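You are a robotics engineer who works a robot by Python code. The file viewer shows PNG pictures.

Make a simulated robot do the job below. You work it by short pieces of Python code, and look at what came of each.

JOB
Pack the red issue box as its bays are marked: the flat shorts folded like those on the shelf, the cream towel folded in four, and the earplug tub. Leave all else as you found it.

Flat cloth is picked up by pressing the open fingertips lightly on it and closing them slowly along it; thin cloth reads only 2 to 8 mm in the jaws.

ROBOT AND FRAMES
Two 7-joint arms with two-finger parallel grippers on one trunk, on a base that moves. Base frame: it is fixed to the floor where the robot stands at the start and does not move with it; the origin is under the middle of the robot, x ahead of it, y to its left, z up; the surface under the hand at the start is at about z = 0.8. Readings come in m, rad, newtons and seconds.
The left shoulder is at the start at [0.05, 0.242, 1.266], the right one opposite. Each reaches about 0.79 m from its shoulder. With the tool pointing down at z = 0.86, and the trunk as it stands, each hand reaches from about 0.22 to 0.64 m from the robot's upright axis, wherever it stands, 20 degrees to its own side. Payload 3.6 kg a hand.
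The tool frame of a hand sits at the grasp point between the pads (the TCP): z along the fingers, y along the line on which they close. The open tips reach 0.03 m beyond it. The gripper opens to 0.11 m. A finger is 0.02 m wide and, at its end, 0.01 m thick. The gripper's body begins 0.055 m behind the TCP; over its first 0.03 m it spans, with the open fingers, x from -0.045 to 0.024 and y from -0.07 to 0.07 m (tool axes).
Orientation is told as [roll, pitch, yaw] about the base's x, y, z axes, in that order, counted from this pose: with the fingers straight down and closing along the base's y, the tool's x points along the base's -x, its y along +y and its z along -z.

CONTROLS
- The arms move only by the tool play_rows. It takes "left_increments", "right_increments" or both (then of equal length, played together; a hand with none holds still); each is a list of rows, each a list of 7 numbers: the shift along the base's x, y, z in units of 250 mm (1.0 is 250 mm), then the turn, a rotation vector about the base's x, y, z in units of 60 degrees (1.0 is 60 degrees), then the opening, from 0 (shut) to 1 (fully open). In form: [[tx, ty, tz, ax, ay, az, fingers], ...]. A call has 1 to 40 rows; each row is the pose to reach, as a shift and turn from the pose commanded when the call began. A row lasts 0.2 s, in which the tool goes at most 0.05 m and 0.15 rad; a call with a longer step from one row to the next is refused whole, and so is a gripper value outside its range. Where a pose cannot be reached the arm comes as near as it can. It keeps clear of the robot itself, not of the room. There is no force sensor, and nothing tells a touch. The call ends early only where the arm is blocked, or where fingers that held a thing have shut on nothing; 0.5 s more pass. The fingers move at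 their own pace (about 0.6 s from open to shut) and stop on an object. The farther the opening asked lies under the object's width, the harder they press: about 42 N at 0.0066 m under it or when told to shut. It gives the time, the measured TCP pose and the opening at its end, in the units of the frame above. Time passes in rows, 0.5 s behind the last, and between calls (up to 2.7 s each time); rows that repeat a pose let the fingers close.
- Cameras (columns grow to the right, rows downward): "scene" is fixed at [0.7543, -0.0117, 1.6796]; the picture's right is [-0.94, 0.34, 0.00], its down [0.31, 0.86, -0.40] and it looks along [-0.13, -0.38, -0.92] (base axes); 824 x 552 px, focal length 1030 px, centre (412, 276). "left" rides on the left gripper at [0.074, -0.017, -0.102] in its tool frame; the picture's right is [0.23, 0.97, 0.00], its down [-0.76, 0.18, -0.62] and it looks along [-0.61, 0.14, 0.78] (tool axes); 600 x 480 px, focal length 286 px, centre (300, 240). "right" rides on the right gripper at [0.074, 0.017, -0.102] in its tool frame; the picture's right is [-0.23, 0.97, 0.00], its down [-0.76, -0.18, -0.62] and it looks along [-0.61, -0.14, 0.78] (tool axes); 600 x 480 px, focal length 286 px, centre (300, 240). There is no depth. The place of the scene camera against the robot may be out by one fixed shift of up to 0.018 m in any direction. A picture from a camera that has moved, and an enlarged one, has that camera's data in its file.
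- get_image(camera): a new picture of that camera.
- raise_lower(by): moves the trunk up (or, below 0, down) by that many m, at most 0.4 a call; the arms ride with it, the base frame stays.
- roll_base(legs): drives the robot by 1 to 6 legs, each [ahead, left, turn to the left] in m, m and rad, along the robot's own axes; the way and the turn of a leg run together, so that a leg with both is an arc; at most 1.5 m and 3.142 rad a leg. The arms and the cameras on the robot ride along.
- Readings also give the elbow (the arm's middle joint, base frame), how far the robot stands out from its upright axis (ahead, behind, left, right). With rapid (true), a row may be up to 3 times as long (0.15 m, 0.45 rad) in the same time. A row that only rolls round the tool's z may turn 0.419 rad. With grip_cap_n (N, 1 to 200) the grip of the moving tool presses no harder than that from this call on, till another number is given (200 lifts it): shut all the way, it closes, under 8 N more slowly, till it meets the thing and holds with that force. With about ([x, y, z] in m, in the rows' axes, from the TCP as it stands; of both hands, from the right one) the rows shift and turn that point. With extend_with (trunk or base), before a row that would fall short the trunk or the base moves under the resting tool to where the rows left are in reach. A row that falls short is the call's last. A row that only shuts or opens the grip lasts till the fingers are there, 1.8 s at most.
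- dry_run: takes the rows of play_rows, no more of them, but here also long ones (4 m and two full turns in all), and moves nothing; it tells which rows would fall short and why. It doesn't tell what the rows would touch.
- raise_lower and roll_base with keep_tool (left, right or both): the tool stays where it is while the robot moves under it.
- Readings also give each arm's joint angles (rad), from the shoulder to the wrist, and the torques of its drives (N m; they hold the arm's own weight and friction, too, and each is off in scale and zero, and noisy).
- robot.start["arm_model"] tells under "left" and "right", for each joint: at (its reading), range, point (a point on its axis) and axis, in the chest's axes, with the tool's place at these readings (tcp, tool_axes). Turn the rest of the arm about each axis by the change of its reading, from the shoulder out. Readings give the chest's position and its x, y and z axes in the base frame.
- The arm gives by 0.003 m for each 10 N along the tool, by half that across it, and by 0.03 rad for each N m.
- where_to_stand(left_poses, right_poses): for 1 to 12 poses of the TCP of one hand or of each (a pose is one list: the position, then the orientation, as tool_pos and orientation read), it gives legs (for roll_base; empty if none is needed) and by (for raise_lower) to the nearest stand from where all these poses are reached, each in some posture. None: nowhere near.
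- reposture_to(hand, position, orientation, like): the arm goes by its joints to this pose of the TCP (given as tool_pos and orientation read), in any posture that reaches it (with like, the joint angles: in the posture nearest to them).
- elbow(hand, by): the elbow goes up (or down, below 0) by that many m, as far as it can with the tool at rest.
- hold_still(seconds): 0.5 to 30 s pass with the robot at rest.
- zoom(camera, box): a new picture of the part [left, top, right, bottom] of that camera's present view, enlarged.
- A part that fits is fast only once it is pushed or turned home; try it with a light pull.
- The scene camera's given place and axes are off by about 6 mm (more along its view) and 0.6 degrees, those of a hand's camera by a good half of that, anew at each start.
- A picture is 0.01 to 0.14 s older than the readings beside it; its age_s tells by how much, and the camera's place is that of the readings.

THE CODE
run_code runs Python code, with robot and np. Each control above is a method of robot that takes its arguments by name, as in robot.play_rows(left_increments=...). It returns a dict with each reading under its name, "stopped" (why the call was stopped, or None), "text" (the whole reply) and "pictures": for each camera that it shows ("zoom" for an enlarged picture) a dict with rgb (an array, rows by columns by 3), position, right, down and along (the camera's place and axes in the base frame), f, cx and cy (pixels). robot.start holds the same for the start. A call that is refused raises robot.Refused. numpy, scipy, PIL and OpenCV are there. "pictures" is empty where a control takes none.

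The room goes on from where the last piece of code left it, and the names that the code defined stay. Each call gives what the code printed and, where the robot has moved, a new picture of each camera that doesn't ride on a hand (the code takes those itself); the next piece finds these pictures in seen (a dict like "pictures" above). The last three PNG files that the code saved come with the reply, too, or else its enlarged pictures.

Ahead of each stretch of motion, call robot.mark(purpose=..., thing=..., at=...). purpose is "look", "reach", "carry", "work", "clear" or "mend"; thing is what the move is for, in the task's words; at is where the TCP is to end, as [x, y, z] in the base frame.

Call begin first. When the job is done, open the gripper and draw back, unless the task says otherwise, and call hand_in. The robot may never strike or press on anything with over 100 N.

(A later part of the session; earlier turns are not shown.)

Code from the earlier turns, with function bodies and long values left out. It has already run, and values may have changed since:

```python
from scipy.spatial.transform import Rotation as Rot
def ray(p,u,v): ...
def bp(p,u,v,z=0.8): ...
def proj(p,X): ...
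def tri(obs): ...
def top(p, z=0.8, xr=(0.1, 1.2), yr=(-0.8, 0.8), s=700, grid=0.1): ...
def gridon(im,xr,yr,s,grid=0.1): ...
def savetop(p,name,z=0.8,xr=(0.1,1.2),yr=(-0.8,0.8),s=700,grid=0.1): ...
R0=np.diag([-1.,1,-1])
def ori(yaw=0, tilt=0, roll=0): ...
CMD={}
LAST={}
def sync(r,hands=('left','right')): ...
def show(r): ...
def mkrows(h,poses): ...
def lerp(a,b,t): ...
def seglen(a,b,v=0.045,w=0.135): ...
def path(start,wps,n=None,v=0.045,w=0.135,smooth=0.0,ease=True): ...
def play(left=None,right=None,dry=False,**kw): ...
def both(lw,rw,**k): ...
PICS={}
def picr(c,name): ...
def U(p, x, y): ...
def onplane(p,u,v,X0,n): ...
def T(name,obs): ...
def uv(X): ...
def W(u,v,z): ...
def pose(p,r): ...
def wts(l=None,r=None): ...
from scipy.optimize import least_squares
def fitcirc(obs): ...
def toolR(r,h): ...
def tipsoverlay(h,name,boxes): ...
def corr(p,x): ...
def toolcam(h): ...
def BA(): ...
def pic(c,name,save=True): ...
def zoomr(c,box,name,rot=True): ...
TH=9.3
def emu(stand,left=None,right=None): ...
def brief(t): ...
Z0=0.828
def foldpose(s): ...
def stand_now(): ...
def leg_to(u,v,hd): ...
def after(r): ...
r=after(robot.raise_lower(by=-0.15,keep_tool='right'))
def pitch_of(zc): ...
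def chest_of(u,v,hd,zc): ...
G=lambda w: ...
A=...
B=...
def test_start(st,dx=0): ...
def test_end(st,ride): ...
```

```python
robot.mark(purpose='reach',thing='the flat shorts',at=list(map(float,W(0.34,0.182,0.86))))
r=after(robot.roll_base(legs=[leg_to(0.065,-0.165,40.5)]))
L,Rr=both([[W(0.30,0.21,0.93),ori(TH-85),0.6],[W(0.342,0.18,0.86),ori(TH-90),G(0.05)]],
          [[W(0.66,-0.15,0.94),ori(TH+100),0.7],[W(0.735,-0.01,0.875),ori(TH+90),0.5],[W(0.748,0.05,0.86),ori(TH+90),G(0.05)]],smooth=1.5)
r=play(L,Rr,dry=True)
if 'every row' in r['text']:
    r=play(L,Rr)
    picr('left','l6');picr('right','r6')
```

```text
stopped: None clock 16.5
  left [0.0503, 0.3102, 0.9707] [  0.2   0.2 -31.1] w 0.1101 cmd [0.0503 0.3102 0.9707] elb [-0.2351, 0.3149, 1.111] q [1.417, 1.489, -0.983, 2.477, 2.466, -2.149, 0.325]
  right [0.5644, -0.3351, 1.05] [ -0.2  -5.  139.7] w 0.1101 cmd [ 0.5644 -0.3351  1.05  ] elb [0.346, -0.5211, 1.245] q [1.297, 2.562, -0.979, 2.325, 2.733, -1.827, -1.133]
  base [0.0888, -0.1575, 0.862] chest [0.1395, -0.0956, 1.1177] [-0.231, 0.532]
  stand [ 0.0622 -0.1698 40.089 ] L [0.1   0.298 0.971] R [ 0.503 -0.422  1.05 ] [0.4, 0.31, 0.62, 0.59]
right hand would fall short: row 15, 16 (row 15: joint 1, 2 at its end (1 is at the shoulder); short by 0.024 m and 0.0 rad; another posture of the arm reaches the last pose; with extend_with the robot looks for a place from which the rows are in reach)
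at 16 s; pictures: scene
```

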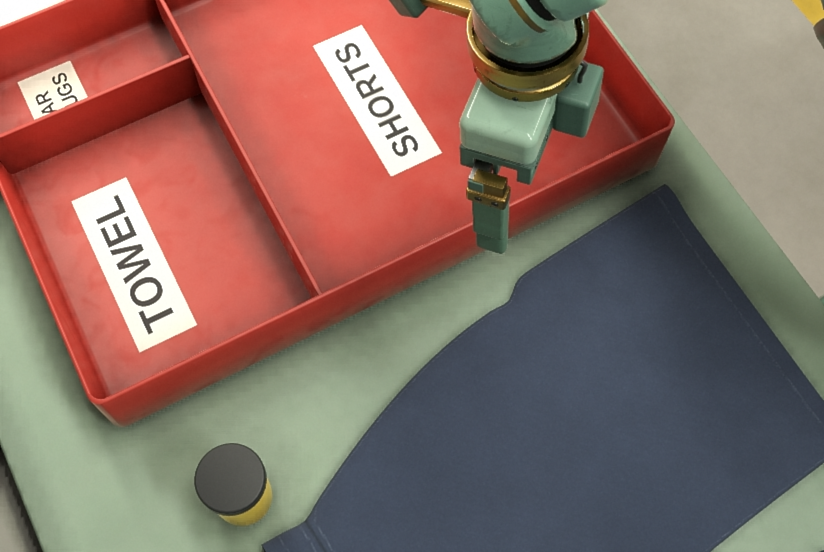

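```python
AM=robot.start['arm_model']
def fk(h,q,full=False):
    m=AM[h]; Rr_=np.eye(3); t=np.zeros(3); pts=[]
    for i in range(7):
        p=np.array(m['point'][i]);a=np.array(m['axis'][i]);a=a/np.linalg.norm(a)
        pts.append(Rr_@p+t)
        Ri=Rot.from_rotvec(a*(q[i]-m['at'][i])).as_matrix()
        t=t+Rr_@(p-Ri@p); Rr_=Rr_@Ri
    P_=Rr_@np.array(m['tcp'])+t; A=Rr_@np.array(m['tool_axes']).T
    return (P_,A,pts) if full else (P_,A)
def chest_now(): return np.array(LAST['chest position']),Rot.from_matrix(np.array(LAST['chest axes']).T)
def ik(h,p,r,q0,ch=None,wq=0.003):
    c,Rc=ch or chest_now(); pt=Rc.inv().apply(np.array(p)-c); At=Rc.inv().as_matrix()@r.as_matrix()@R0
    lo,hi=np.array(AM[h]['range']).T
    def f(q):
        P_,A=fk(h,q); return np.r_[P_-pt,0.2*Rot.from_matrix(A@At.T).as_rotvec(),wq*(q-q0)]
    s=least_squares(f,np.clip(q0,lo+.02,hi-.02),bounds=(lo+.01,hi-.01))
    return s.x,np.linalg.norm(s.fun[:6]),uv(c+Rc.apply(fk(h,s.x,True)[2][3]))
c,Rc=chest_now();print(c+Rc.apply(fk('right',LAST['right_joint angles'])[0]),LAST['right_tool_pos'])
qg=np.array([1.5,0.6,-1.3,0.8,1.5,-1.7,0.5])
for p_,r_ in [(W(0.755,0.06,Z0),ori(TH+90)),(W(0.66,-0.15,1.0),ori(TH+90)),(W(0.6,-0.25,1.02),ori(TH+100))]:
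    for q0 in (qg,np.array(LAST['right_joint angles'])):
        q,e,el=ik('right',p_,r_,q0);print(q.round(2),round(e,4),el)
zoomr('scene',[370,0,670,270],'z1',rot=False)
for wps in ([[W(0.60,-0.25,0.97),ori(TH+80),0.7],[W(0.70,-0.08,0.88),ori(TH+80),0.5]],[[W(0.55,-0.15,0.97),ori(TH+90),0.7],[W(0.66,0.0,0.87),ori(TH+90),0.5]],[[W(0.70,-0.30,1.0),ori(TH+90),0.7],[W(0.74,-0.1,0.87),ori(TH+90),0.5]]):
    play(None,path(CMD['right'],wps+[[W(0.748,0.05,0.86),ori(TH+90),G(0.05)],[W(0.755,0.06,Z0),ori(TH+90),G(0.05)]],smooth=1.5),dry=True)
```

```text
[ 0.56420775 -0.3356343   1.04996912] [0.5644, -0.3351, 1.05]
[ 1.5   0.35 -1.17  0.66  1.77 -1.86 -0.01] 0.0001 [ 0.57  -0.162  1.039]
[ 1.61  0.38 -1.53  0.67  2.01 -1.71 -0.05] 0.0004 [ 0.576 -0.164  1.062]
[ 1.85  1.23 -1.4   1.89  2.46 -2.23  0.6 ] 0.0001 [ 0.577 -0.42   1.127]
[-0.17  2.56  0.02  1.89  2.74 -1.09 -0.33] 0.0001 [ 0.501 -0.337  1.343]
[ 1.66  1.59 -1.09  2.2   2.66 -2.35  0.48] 0.0001 [ 0.512 -0.512  1.125]
[ 0.28  2.5  -0.32  2.2   2.64 -1.12 -0.55] 0.0001 [ 0.428 -0.429  1.359]
right hand would fall short: row 17, 18, 19 (row 17: joint 1, 2 at its end (1 is at the shoulder); short by 0.017 m and 0.017 rad; another posture of the arm reaches the last pose; with extend_with the robot looks for a place from which the rows are in reach)
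right hand would fall short: row 15, 16, 17 (row 15: joint 1, 2 at its end (1 is at the shoulder); short by 0.022 m and 0.0 rad; another posture of the arm reaches the last pose; with extend_with the robot looks for a place from which the rows are in reach)
right hand would fall short: row 16, 17, 18 (row 16: joint 1, 2 at its end (1 is at the shoulder); short by 0.021 m and 0.0 rad; another posture of the arm reaches the last pose; with extend_with the robot looks for a place from which the rows are in reach)
at 16 s; pictures: scene, z1.png
```

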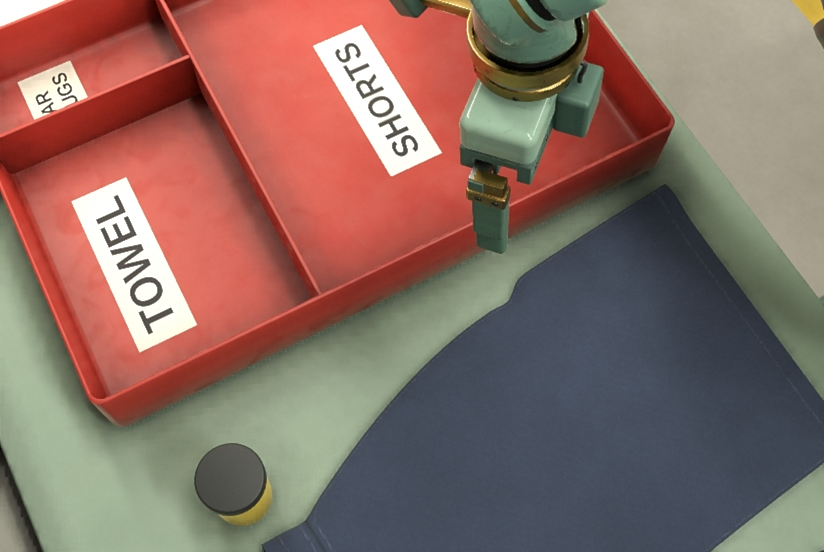

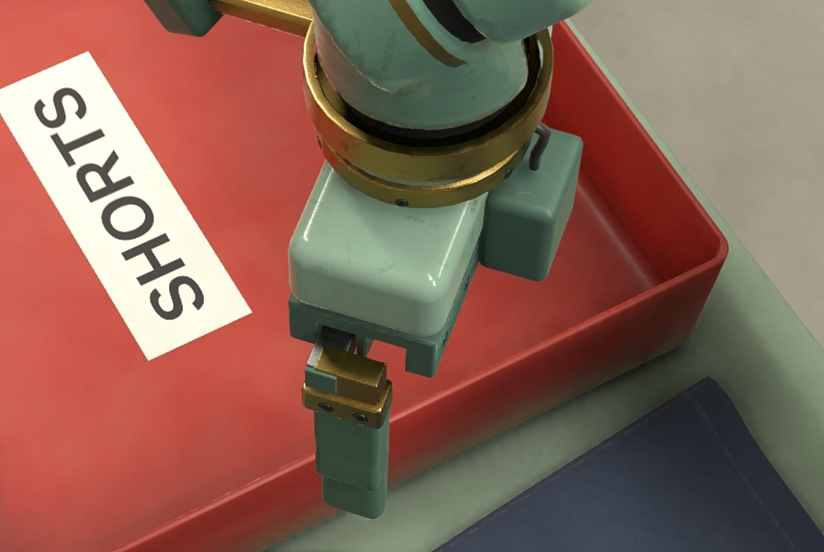

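```python
p_,r_=W(0.69,-0.11,0.96),ori(TH+90)
q,e,el=ik('right',p_,r_,np.array([1.7,1.0,-1.4,1.6,2.3,-2.1,0.4]));print(q.round(2),e,el)
c,Rc=chest_now(); q0=np.array(LAST['right_joint angles'])
print([tuple(map(float,uv(c+Rc.apply(fk('right',q0+(q-q0)*t)[0])))) for t in np.linspace(0,1,6)])
robot.mark(purpose='reach',thing='the flat shorts',at=list(map(float,W(0.748,0.05,0.86))))
r=after(robot.reposture_to(hand='right',position=list(map(float,p_)),orientation=list(map(float,r_.as_euler('xyz'))),like=list(map(float,q))))
L,Rr=both([[W(0.30,0.21,0.93),ori(TH-85),0.6],[W(0.342,0.18,0.86),ori(TH-90),G(0.05)]],
          [[W(0.735,-0.01,0.875),ori(TH+90),0.5],[W(0.748,0.05,0.86),ori(TH+90),G(0.05)]],smooth=1.0)
r=play(L,Rr,dry=True)
if 'every row' in r['text']:
    r=play(L,Rr)
    picr('left','l6');picr('right','r6')
```

```text
[ 1.74  1.09 -1.4   1.72  2.29 -2.11  0.48] 1.1525825049881226e-05 [ 0.593 -0.38   1.111]
[(0.503, -0.422, 1.05), (0.558, -0.397, 1.019), (0.609, -0.349, 0.99), (0.651, -0.282, 0.969), (0.679, -0.2, 0.958), (0.69, -0.11, 0.96)]
stopped: None clock 19.4
  left [0.0505, 0.3104, 0.9704] [  0.2   0.2 -31.1] w 0.1101 cmd [0.0505 0.3104 0.9704] elb [-0.2339, 0.316, 1.1089] q [1.426, 1.489, -0.979, 2.477, 2.478, -2.157, 0.33]
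  right [0.6994, 0.0034, 0.9594] [ 0.1  0.2 99.3] w 0.1101 cmd [0.6994 0.0034 0.9594] elb [0.6468, -0.278, 1.1101] q [1.754, 1.096, -1.401, 1.719, 2.302, -2.119, 0.485]
  base [0.0889, -0.1577, 0.862] chest [0.1402, -0.0944, 1.1157] [-0.231, 0.532]
  stand [ 0.0622 -0.17   40.089 ] L [0.1   0.298 0.97 ] R [ 0.691 -0.11   0.959] [0.58, 0.31, 0.62, 0.58]
every row is in reach
stopped: None clock 22.0
  left [0.3082, 0.2328, 0.8598] [ -0.2  -0.2 -80.8] w 0.0499 cmd [0.3084 0.2329 0.86  ] elb [0.052, 0.34, 0.9689] q [1.23, 0.429, -1.148, 1.967, 2.093, -2.44, 0.021]
  right [0.7293, 0.1703, 0.8604] [ 0.1 -0.2 99.1] w 0.051 cmd [0.7301 0.1702 0.86  ] elb [0.6101, -0.0949, 1.0631] q [1.587, 0.475, -1.353, 0.869, 1.957, -1.878, 0.113]
  base [0.0889, -0.1577, 0.862] chest [0.1395, -0.095, 1.1186] [-0.231, 0.532]
at 22 s; pictures: scene, l6.png, r6.png
```

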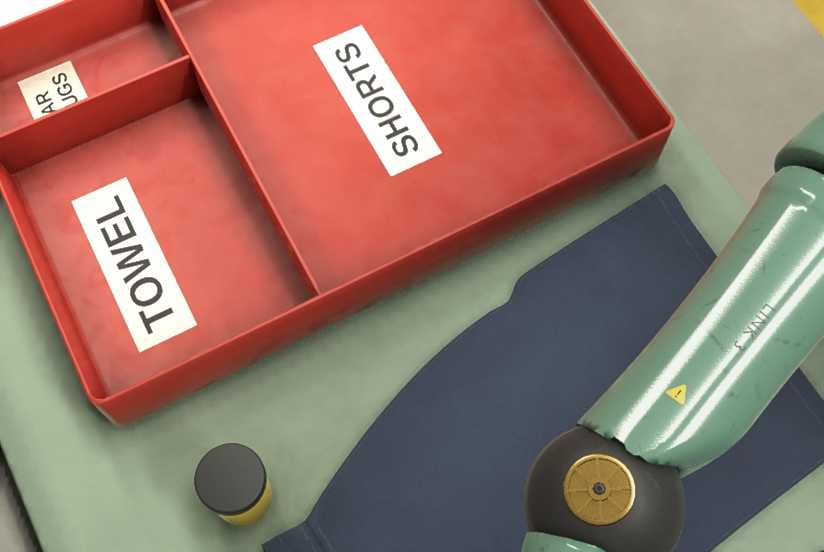

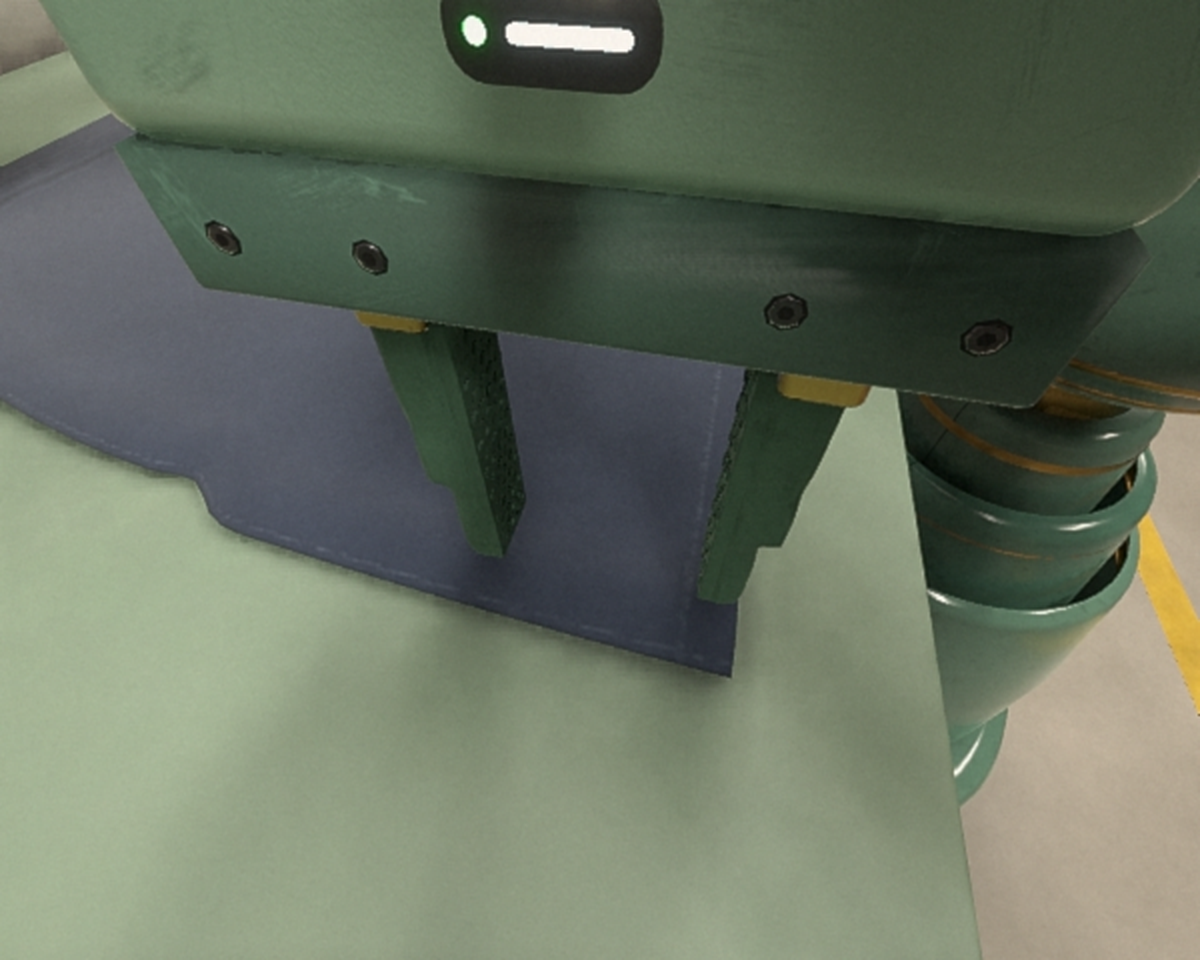

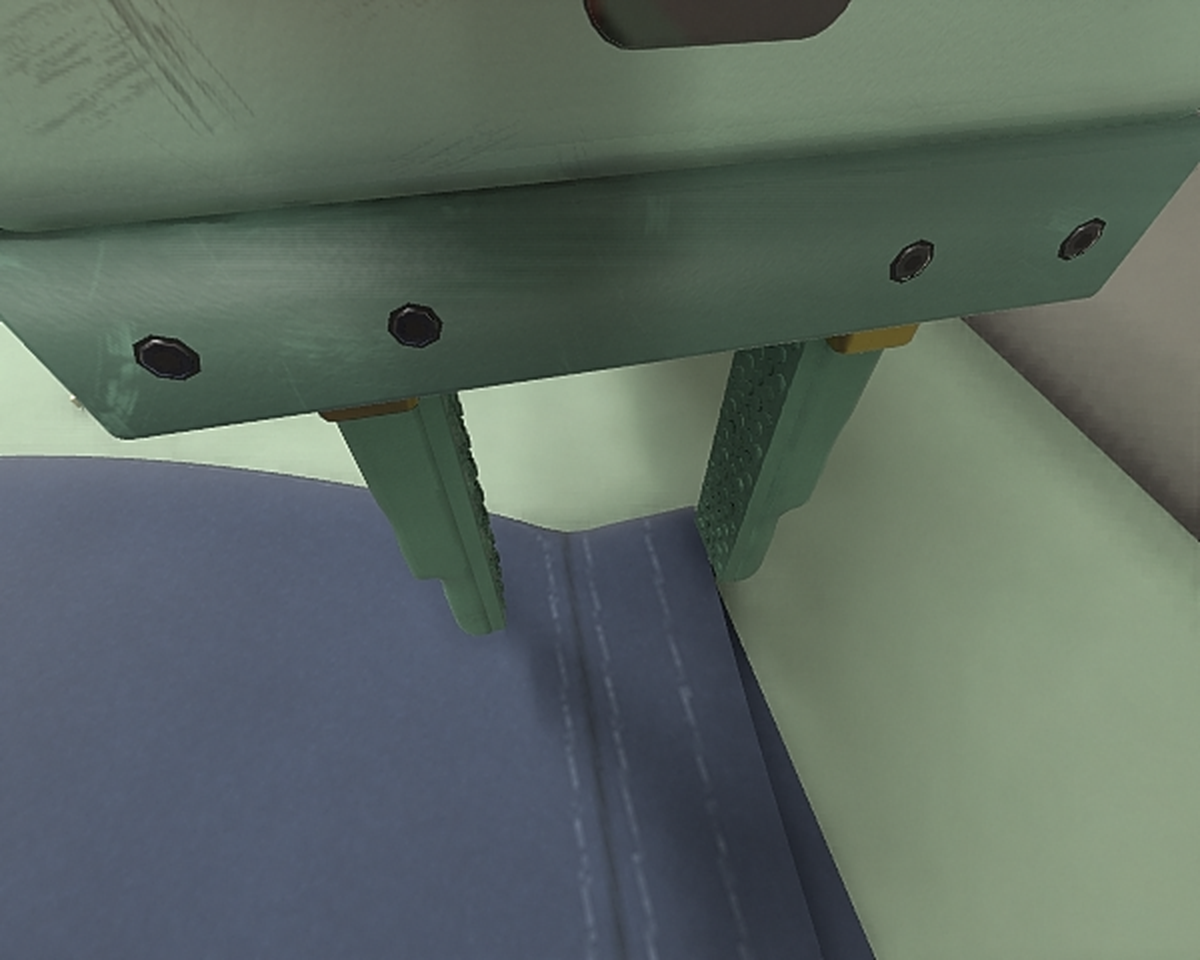

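```python
for q in [(731,677),(738,600),(600,640),(450,598),(197,477)]: print('L',q,[uv(bp(*U(PICS['l6'],*q),z)) for z in (0.8,0.805)])
for q in [(695,505),(570,532),(490,513),(368,488),(720,590),(820,955),(872,955)]: print('R',q,[uv(bp(*U(PICS['r6'],*q),z)) for z in (0.8,0.805,0.81)])
print(tri([U(PICS['l6'],731,677),U(PICS['l3c'],727,690),U(PICS['l4'],560,517)]))
X,e=tri([U(PICS['r6'],570,532),U(PICS['l3c'],272,465),U(PICS['l1c'],845,647)]);print(uv(X),e)
print(LAST['left_joint torques'],LAST['right_joint torques'])
```

```text
L (731, 677) [array([0.303, 0.196, 0.8  ]), array([0.303, 0.198, 0.805])]
L (738, 600) [array([0.303, 0.171, 0.8  ]), array([0.303, 0.174, 0.805])]
L (600, 640) [array([0.341, 0.193, 0.8  ]), array([0.341, 0.196, 0.805])]
L (450, 598) [array([0.389, 0.191, 0.8  ]), array([0.387, 0.193, 0.805])]
L (197, 477) [array([0.496, 0.167, 0.8  ]), array([0.491, 0.169, 0.805])]
R (695, 505) [array([0.787, 0.085, 0.8  ]), array([0.785, 0.082, 0.805]), array([0.783, 0.078, 0.81 ])]
R (570, 532) [array([0.744, 0.084, 0.8  ]), array([0.743, 0.081, 0.805]), array([0.743, 0.078, 0.81 ])]
R (490, 513) [array([0.719, 0.098, 0.8  ]), array([0.72 , 0.094, 0.805]), array([0.72, 0.09, 0.81])]
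R (368, 488) [array([0.68 , 0.118, 0.8  ]), array([0.682, 0.114, 0.805]), array([0.683, 0.109, 0.81 ])]
R (720, 590) [array([0.783, 0.053, 0.8  ]), array([0.781, 0.051, 0.805]), array([0.78 , 0.049, 0.81 ])]
R (820, 955) [array([ 0.773, -0.031,  0.8  ]), array([ 0.771, -0.03 ,  0.805]), array([ 0.77, -0.03,  0.81])]
R (872, 955) [array([ 0.783, -0.033,  0.8  ]), array([ 0.781, -0.033,  0.805]), array([ 0.779, -0.032,  0.81 ])]
(array([0.26903854, 0.24311424, 0.80225435]), [np.float64(0.0017058121684909468), np.float64(0.001712952717661543), np.float64(0.0008639711594150282)])
[0.745 0.08  0.807] [np.float64(0.0017999399266012115), np.float64(0.002447335916174233), np.float64(0.0023746397457995497)]
[13.69, -0.98, 3.96, 2.41, -0.23, 0.04, 0.15] [19.17, 0.97, 4.04, 0.9, -0.13, 0.14, -0.03]
at 22 s; pictures: none, as the robot has not moved
```

```python
robot.mark(purpose='reach',thing='the flat shorts',at=list(map(float,W(0.340,0.182,0.829))))
L,Rr=both([[W(0.340,0.182,0.829),ori(TH-90),G(0.05)]],[[W(0.745,0.066,0.829),ori(TH+90),G(0.05)]],v=0.012)
r=play(L,Rr)
print(r['left_joint torques'],r['right_joint torques'])
picr('left','l7');picr('right','r7')
```

```text
stopped: None clock 23.7
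  left [0.3058, 0.2343, 0.8319] [ -0.2  -0.1 -80.8] w 0.0499 cmd [0.3061 0.2346 0.829 ] elb [0.044, 0.3268, 0.942] q [1.127, 0.421, -1.11, 1.948, 1.993, -2.445, -0.038]
  right [0.7242, 0.1847, 0.8339] [-0.5 -0.2 99.5] w 0.0501 cmd [0.7245 0.1855 0.829 ] elb [0.5972, -0.0749, 1.0501] q [1.553, 0.398, -1.349, 0.763, 1.888, -1.805, 0.045]
  base [0.0888, -0.1577, 0.862] chest [0.1385, -0.0959, 1.1175] [-0.231, 0.532]
[11.02, -1.05, 2.38, 1.44, -0.13, -0.06, 0.16] [14.53, -0.43, 2.45, 0.4, 0.53, 0.42, -0.16]
at 24 s; pictures: scene, l7.png, r7.png
```

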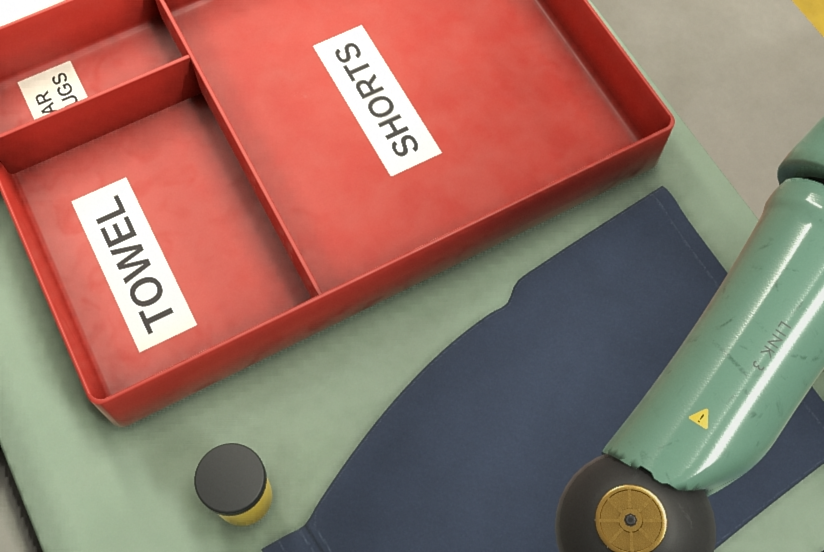

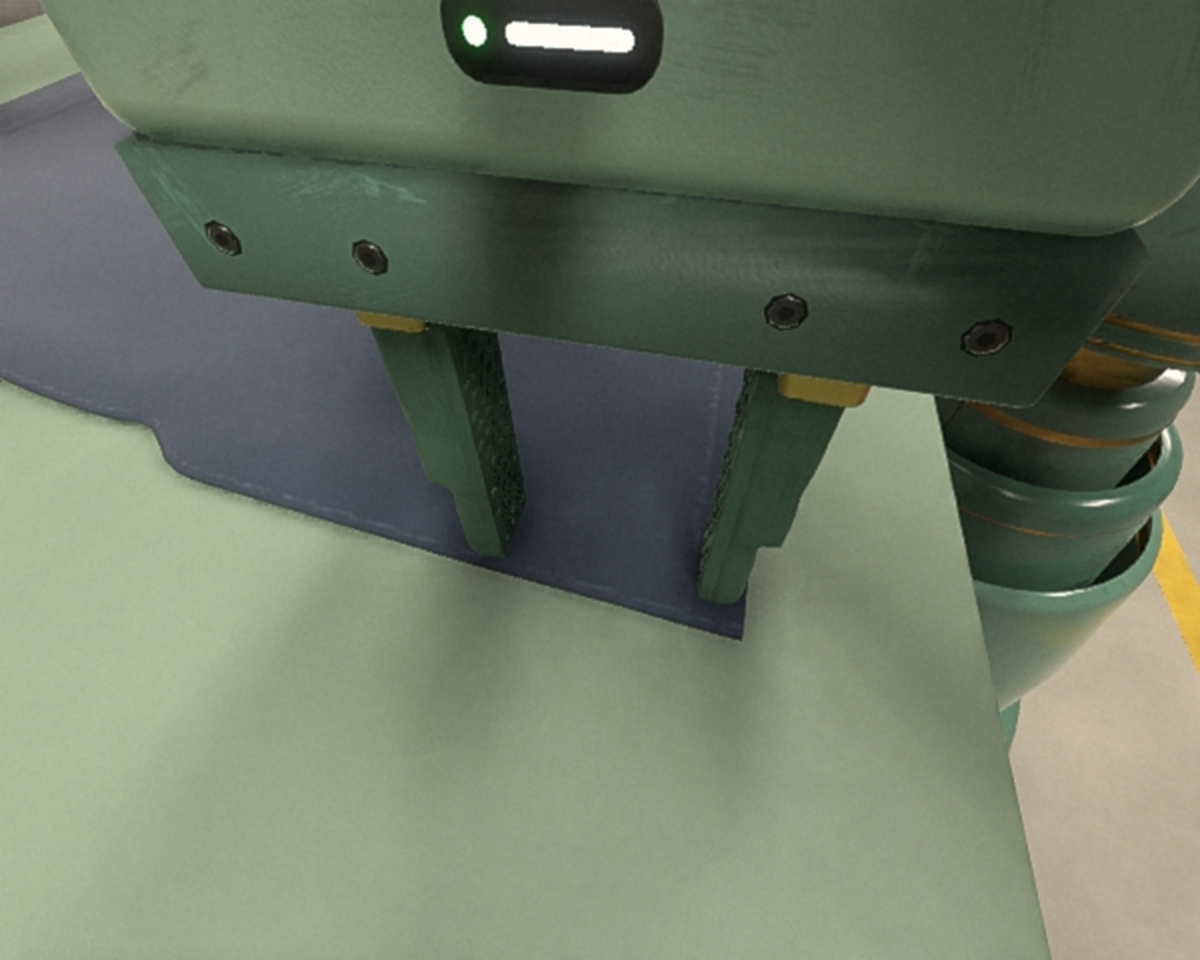

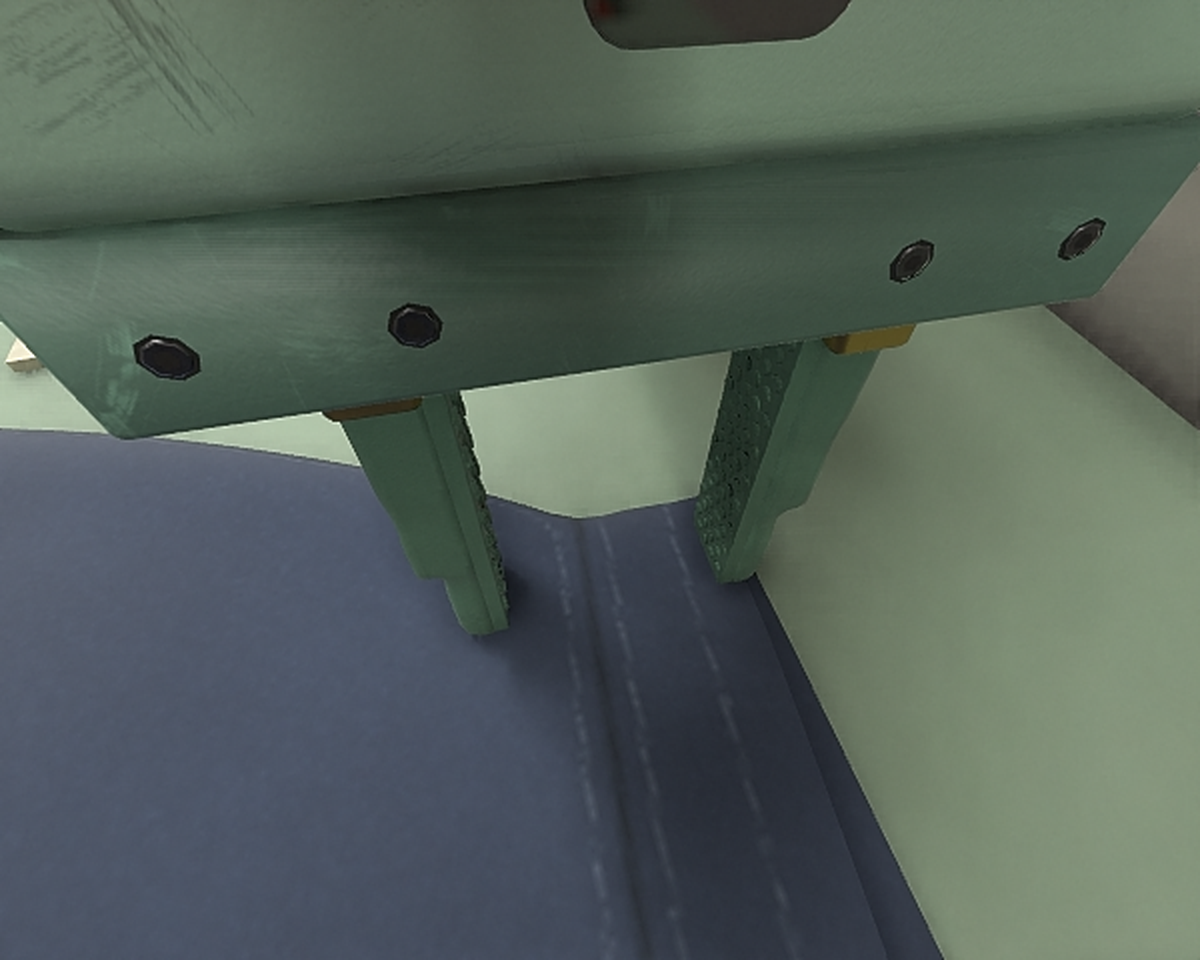

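```python
robot.mark(purpose='work',thing='the flat shorts',at=list(map(float,W(0.360,0.182,0.829))))
L=path(CMD['left'],[[W(0.360,0.182,0.829),ori(TH-90),0]],n=9,ease=False); Rr=path(CMD['right'],[[W(0.727,0.066,0.8305),ori(TH+90),0]],n=9,ease=False)
r=play(L+L[-1:],Rr+Rr[-1:])
picr('left','l8');picr('right','r8')
```

```text
stopped: None clock 25.8
  left [0.3251, 0.2374, 0.832] [ -0.2  -0.1 -81. ] w 0.0045 cmd [0.3259 0.2378 0.829 ] elb [0.0601, 0.3219, 0.9429] q [1.143, 0.37, -1.105, 1.869, 1.976, -2.442, -0.075]
  right [0.7067, 0.1825, 0.8342] [-0.3 -0.3 99.3] w 0.0083 cmd [0.7068 0.1826 0.8305] elb [0.6051, -0.0888, 1.0472] q [1.541, 0.447, -1.358, 0.906, 1.902, -1.82, 0.15]
  base [0.0889, -0.1577, 0.862] chest [0.1389, -0.0956, 1.1173] [-0.231, 0.532]
at 26 s; pictures: scene, l8.png, r8.png
```

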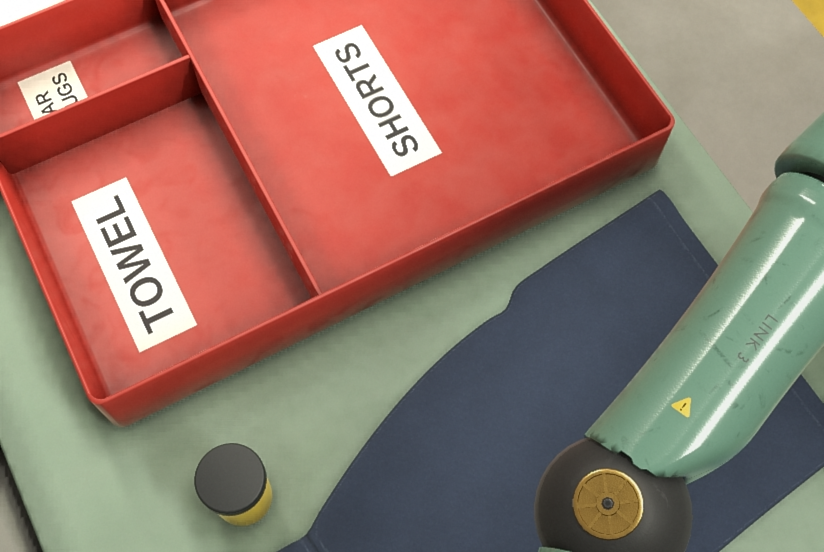

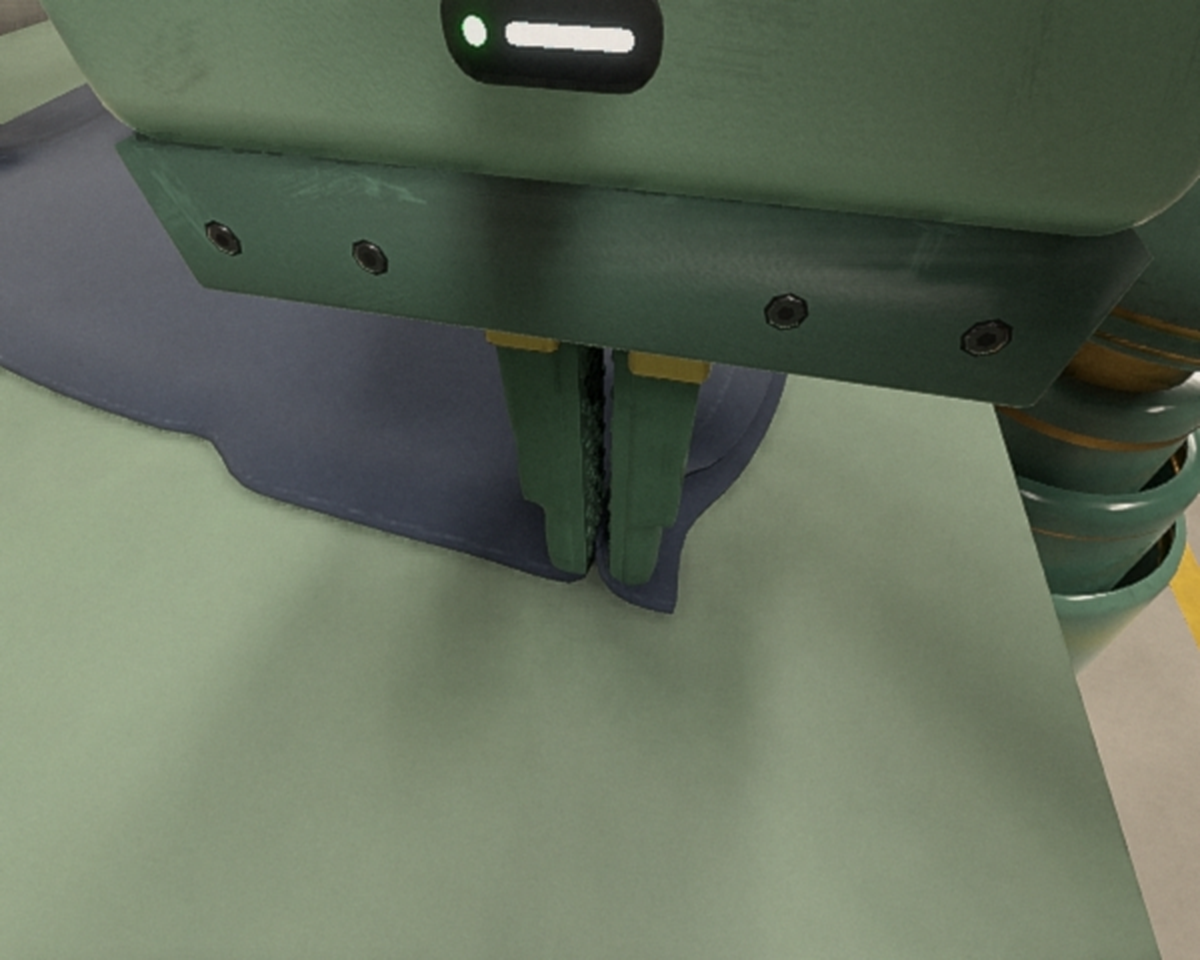

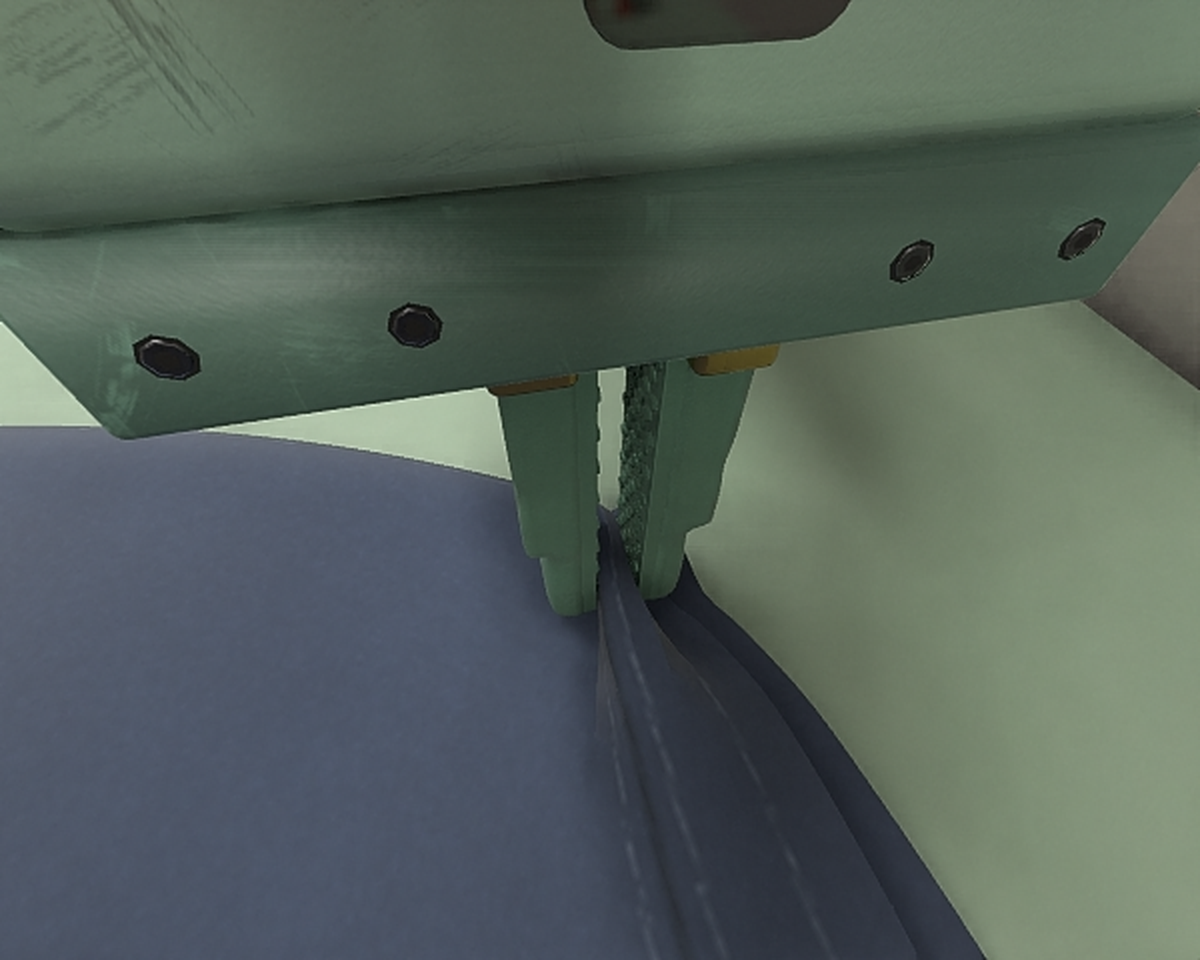

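```python
robot.mark(purpose='work',thing='the flat shorts',at=list(map(float,W(0.36,0.025,1.02))))
L,Rr=both([[W(0.36,0.17,0.86),ori(TH-90),0],[W(0.36,0.025,1.02),ori(TH-90),0]],[[W(0.727,0.062,0.845),ori(TH+90,2),0],[W(0.727,0.025,0.905),ori(TH+90,12),0]],v=0.025,smooth=1)
r=play(L,Rr,dry=True)
if 'every row' in r['text']:
    r=play(L,Rr)
    picr('left','l9');picr('right','r9')
```

```text
every row is in reach
stopped: None clock 29.1
  left [0.3513, 0.0827, 1.0202] [ -0.1  -0.1 -81. ] w 0.0043 cmd [0.3512 0.0828 1.02  ] elb [0.1821, 0.3041, 1.131] q [1.819, 0.038, -1.278, 1.908, 2.555, -2.323, 0.466]
  right [0.7135, 0.1414, 0.9055] [ -0.4 -12.2  99.3] w 0.0046 cmd [0.7134 0.1422 0.905 ] elb [0.6402, -0.1769, 1.066] q [1.56, 0.754, -1.255, 1.319, 1.986, -1.78, 0.218]
  base [0.0889, -0.1576, 0.862] chest [0.1397, -0.0948, 1.1173] [-0.231, 0.532]
at 29 s; pictures: scene, l9.png, r9.png
```

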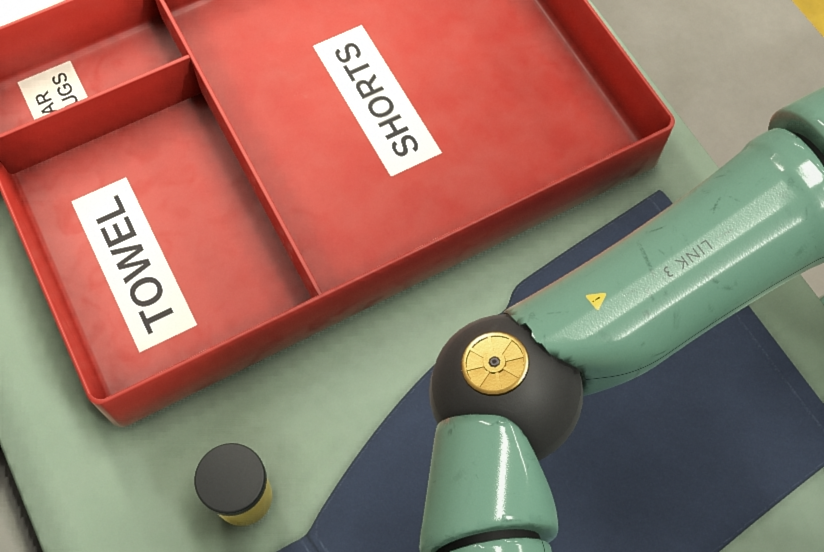

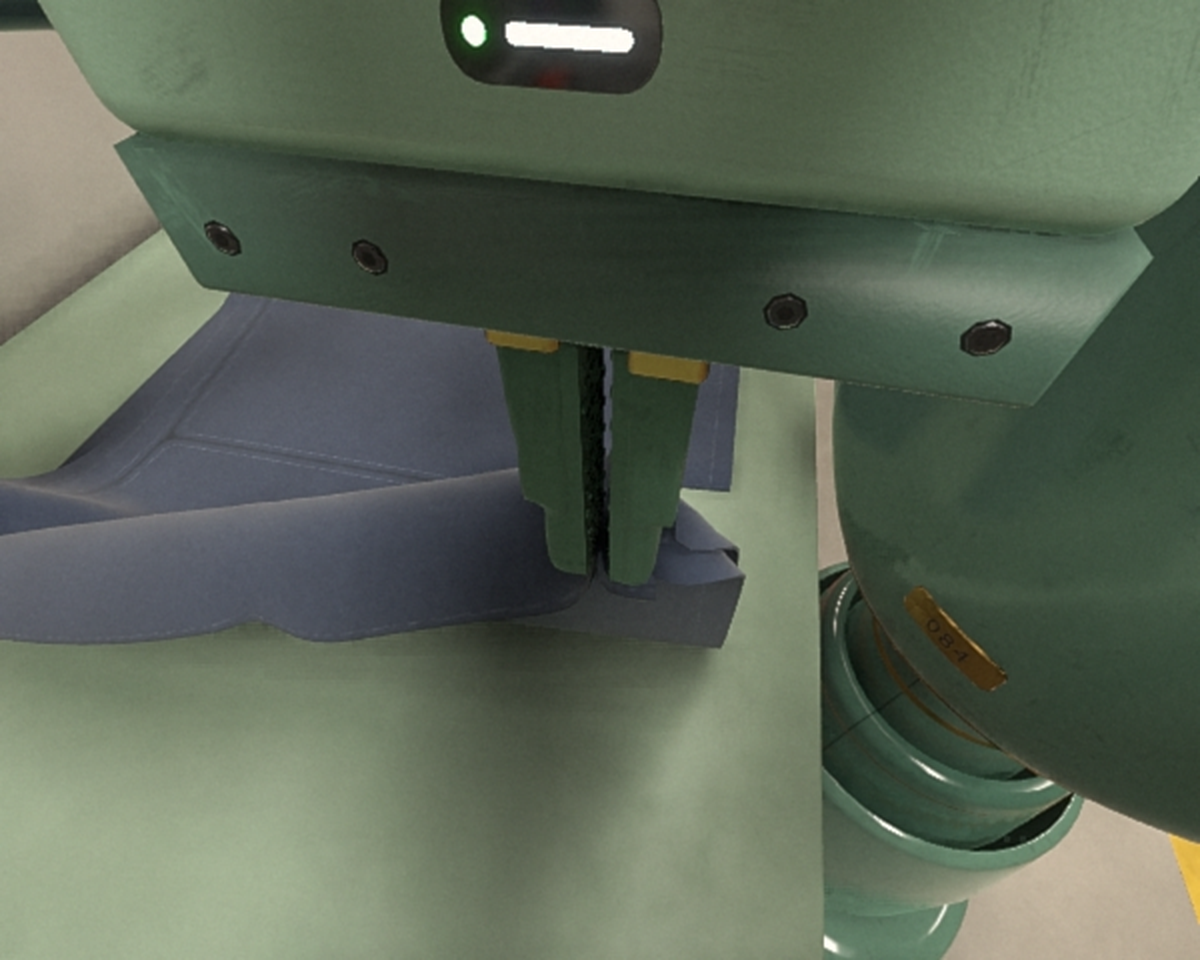

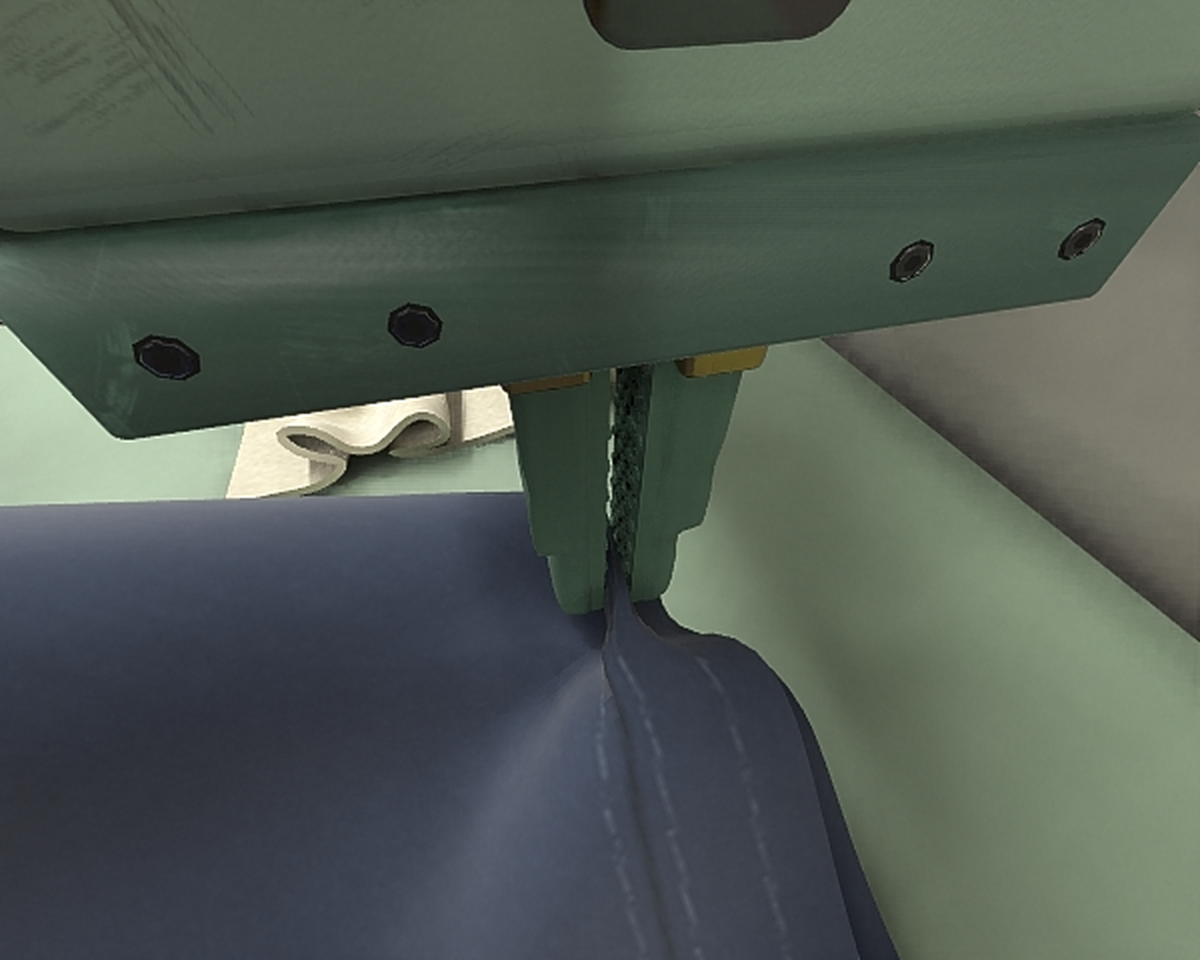

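```python
robot.mark(purpose='work',thing='the flat shorts',at=list(map(float,W(0.36,-0.255,1.02))))
s=stand_now()
r=after(robot.roll_base(legs=[leg_to(s[0],s[1]-0.28,s[2])]))
picr('left','l10');picr('right','r10')
```

```text
stopped: None clock 32.0
  left [0.3987, -0.1923, 1.02] [ -0.1  -0.1 -80.9] w 0.0043 cmd [ 0.3987 -0.1923  1.02  ] elb [0.2279, 0.0291, 1.1311] q [1.819, 0.038, -1.278, 1.908, 2.555, -2.323, 0.464]
  right [0.7602, -0.1328, 0.9048] [ -0.3 -12.3  99.4] w 0.0046 cmd [ 0.7602 -0.1328  0.9048] elb [0.6879, -0.451, 1.0659] q [1.559, 0.752, -1.253, 1.319, 1.984, -1.778, 0.216]
  base [0.1356, -0.4299, 0.867] chest [0.1875, -0.3706, 1.1178] [-0.231, 0.532]
  stand [ 0.0643 -0.4462 40.3754] L [ 0.362 -0.254  1.02 ] R [ 0.729 -0.254  0.905] [0.68, 0.28, 0.3, 0.51]
at 32 s; pictures: scene, l10.png, r10.png
```

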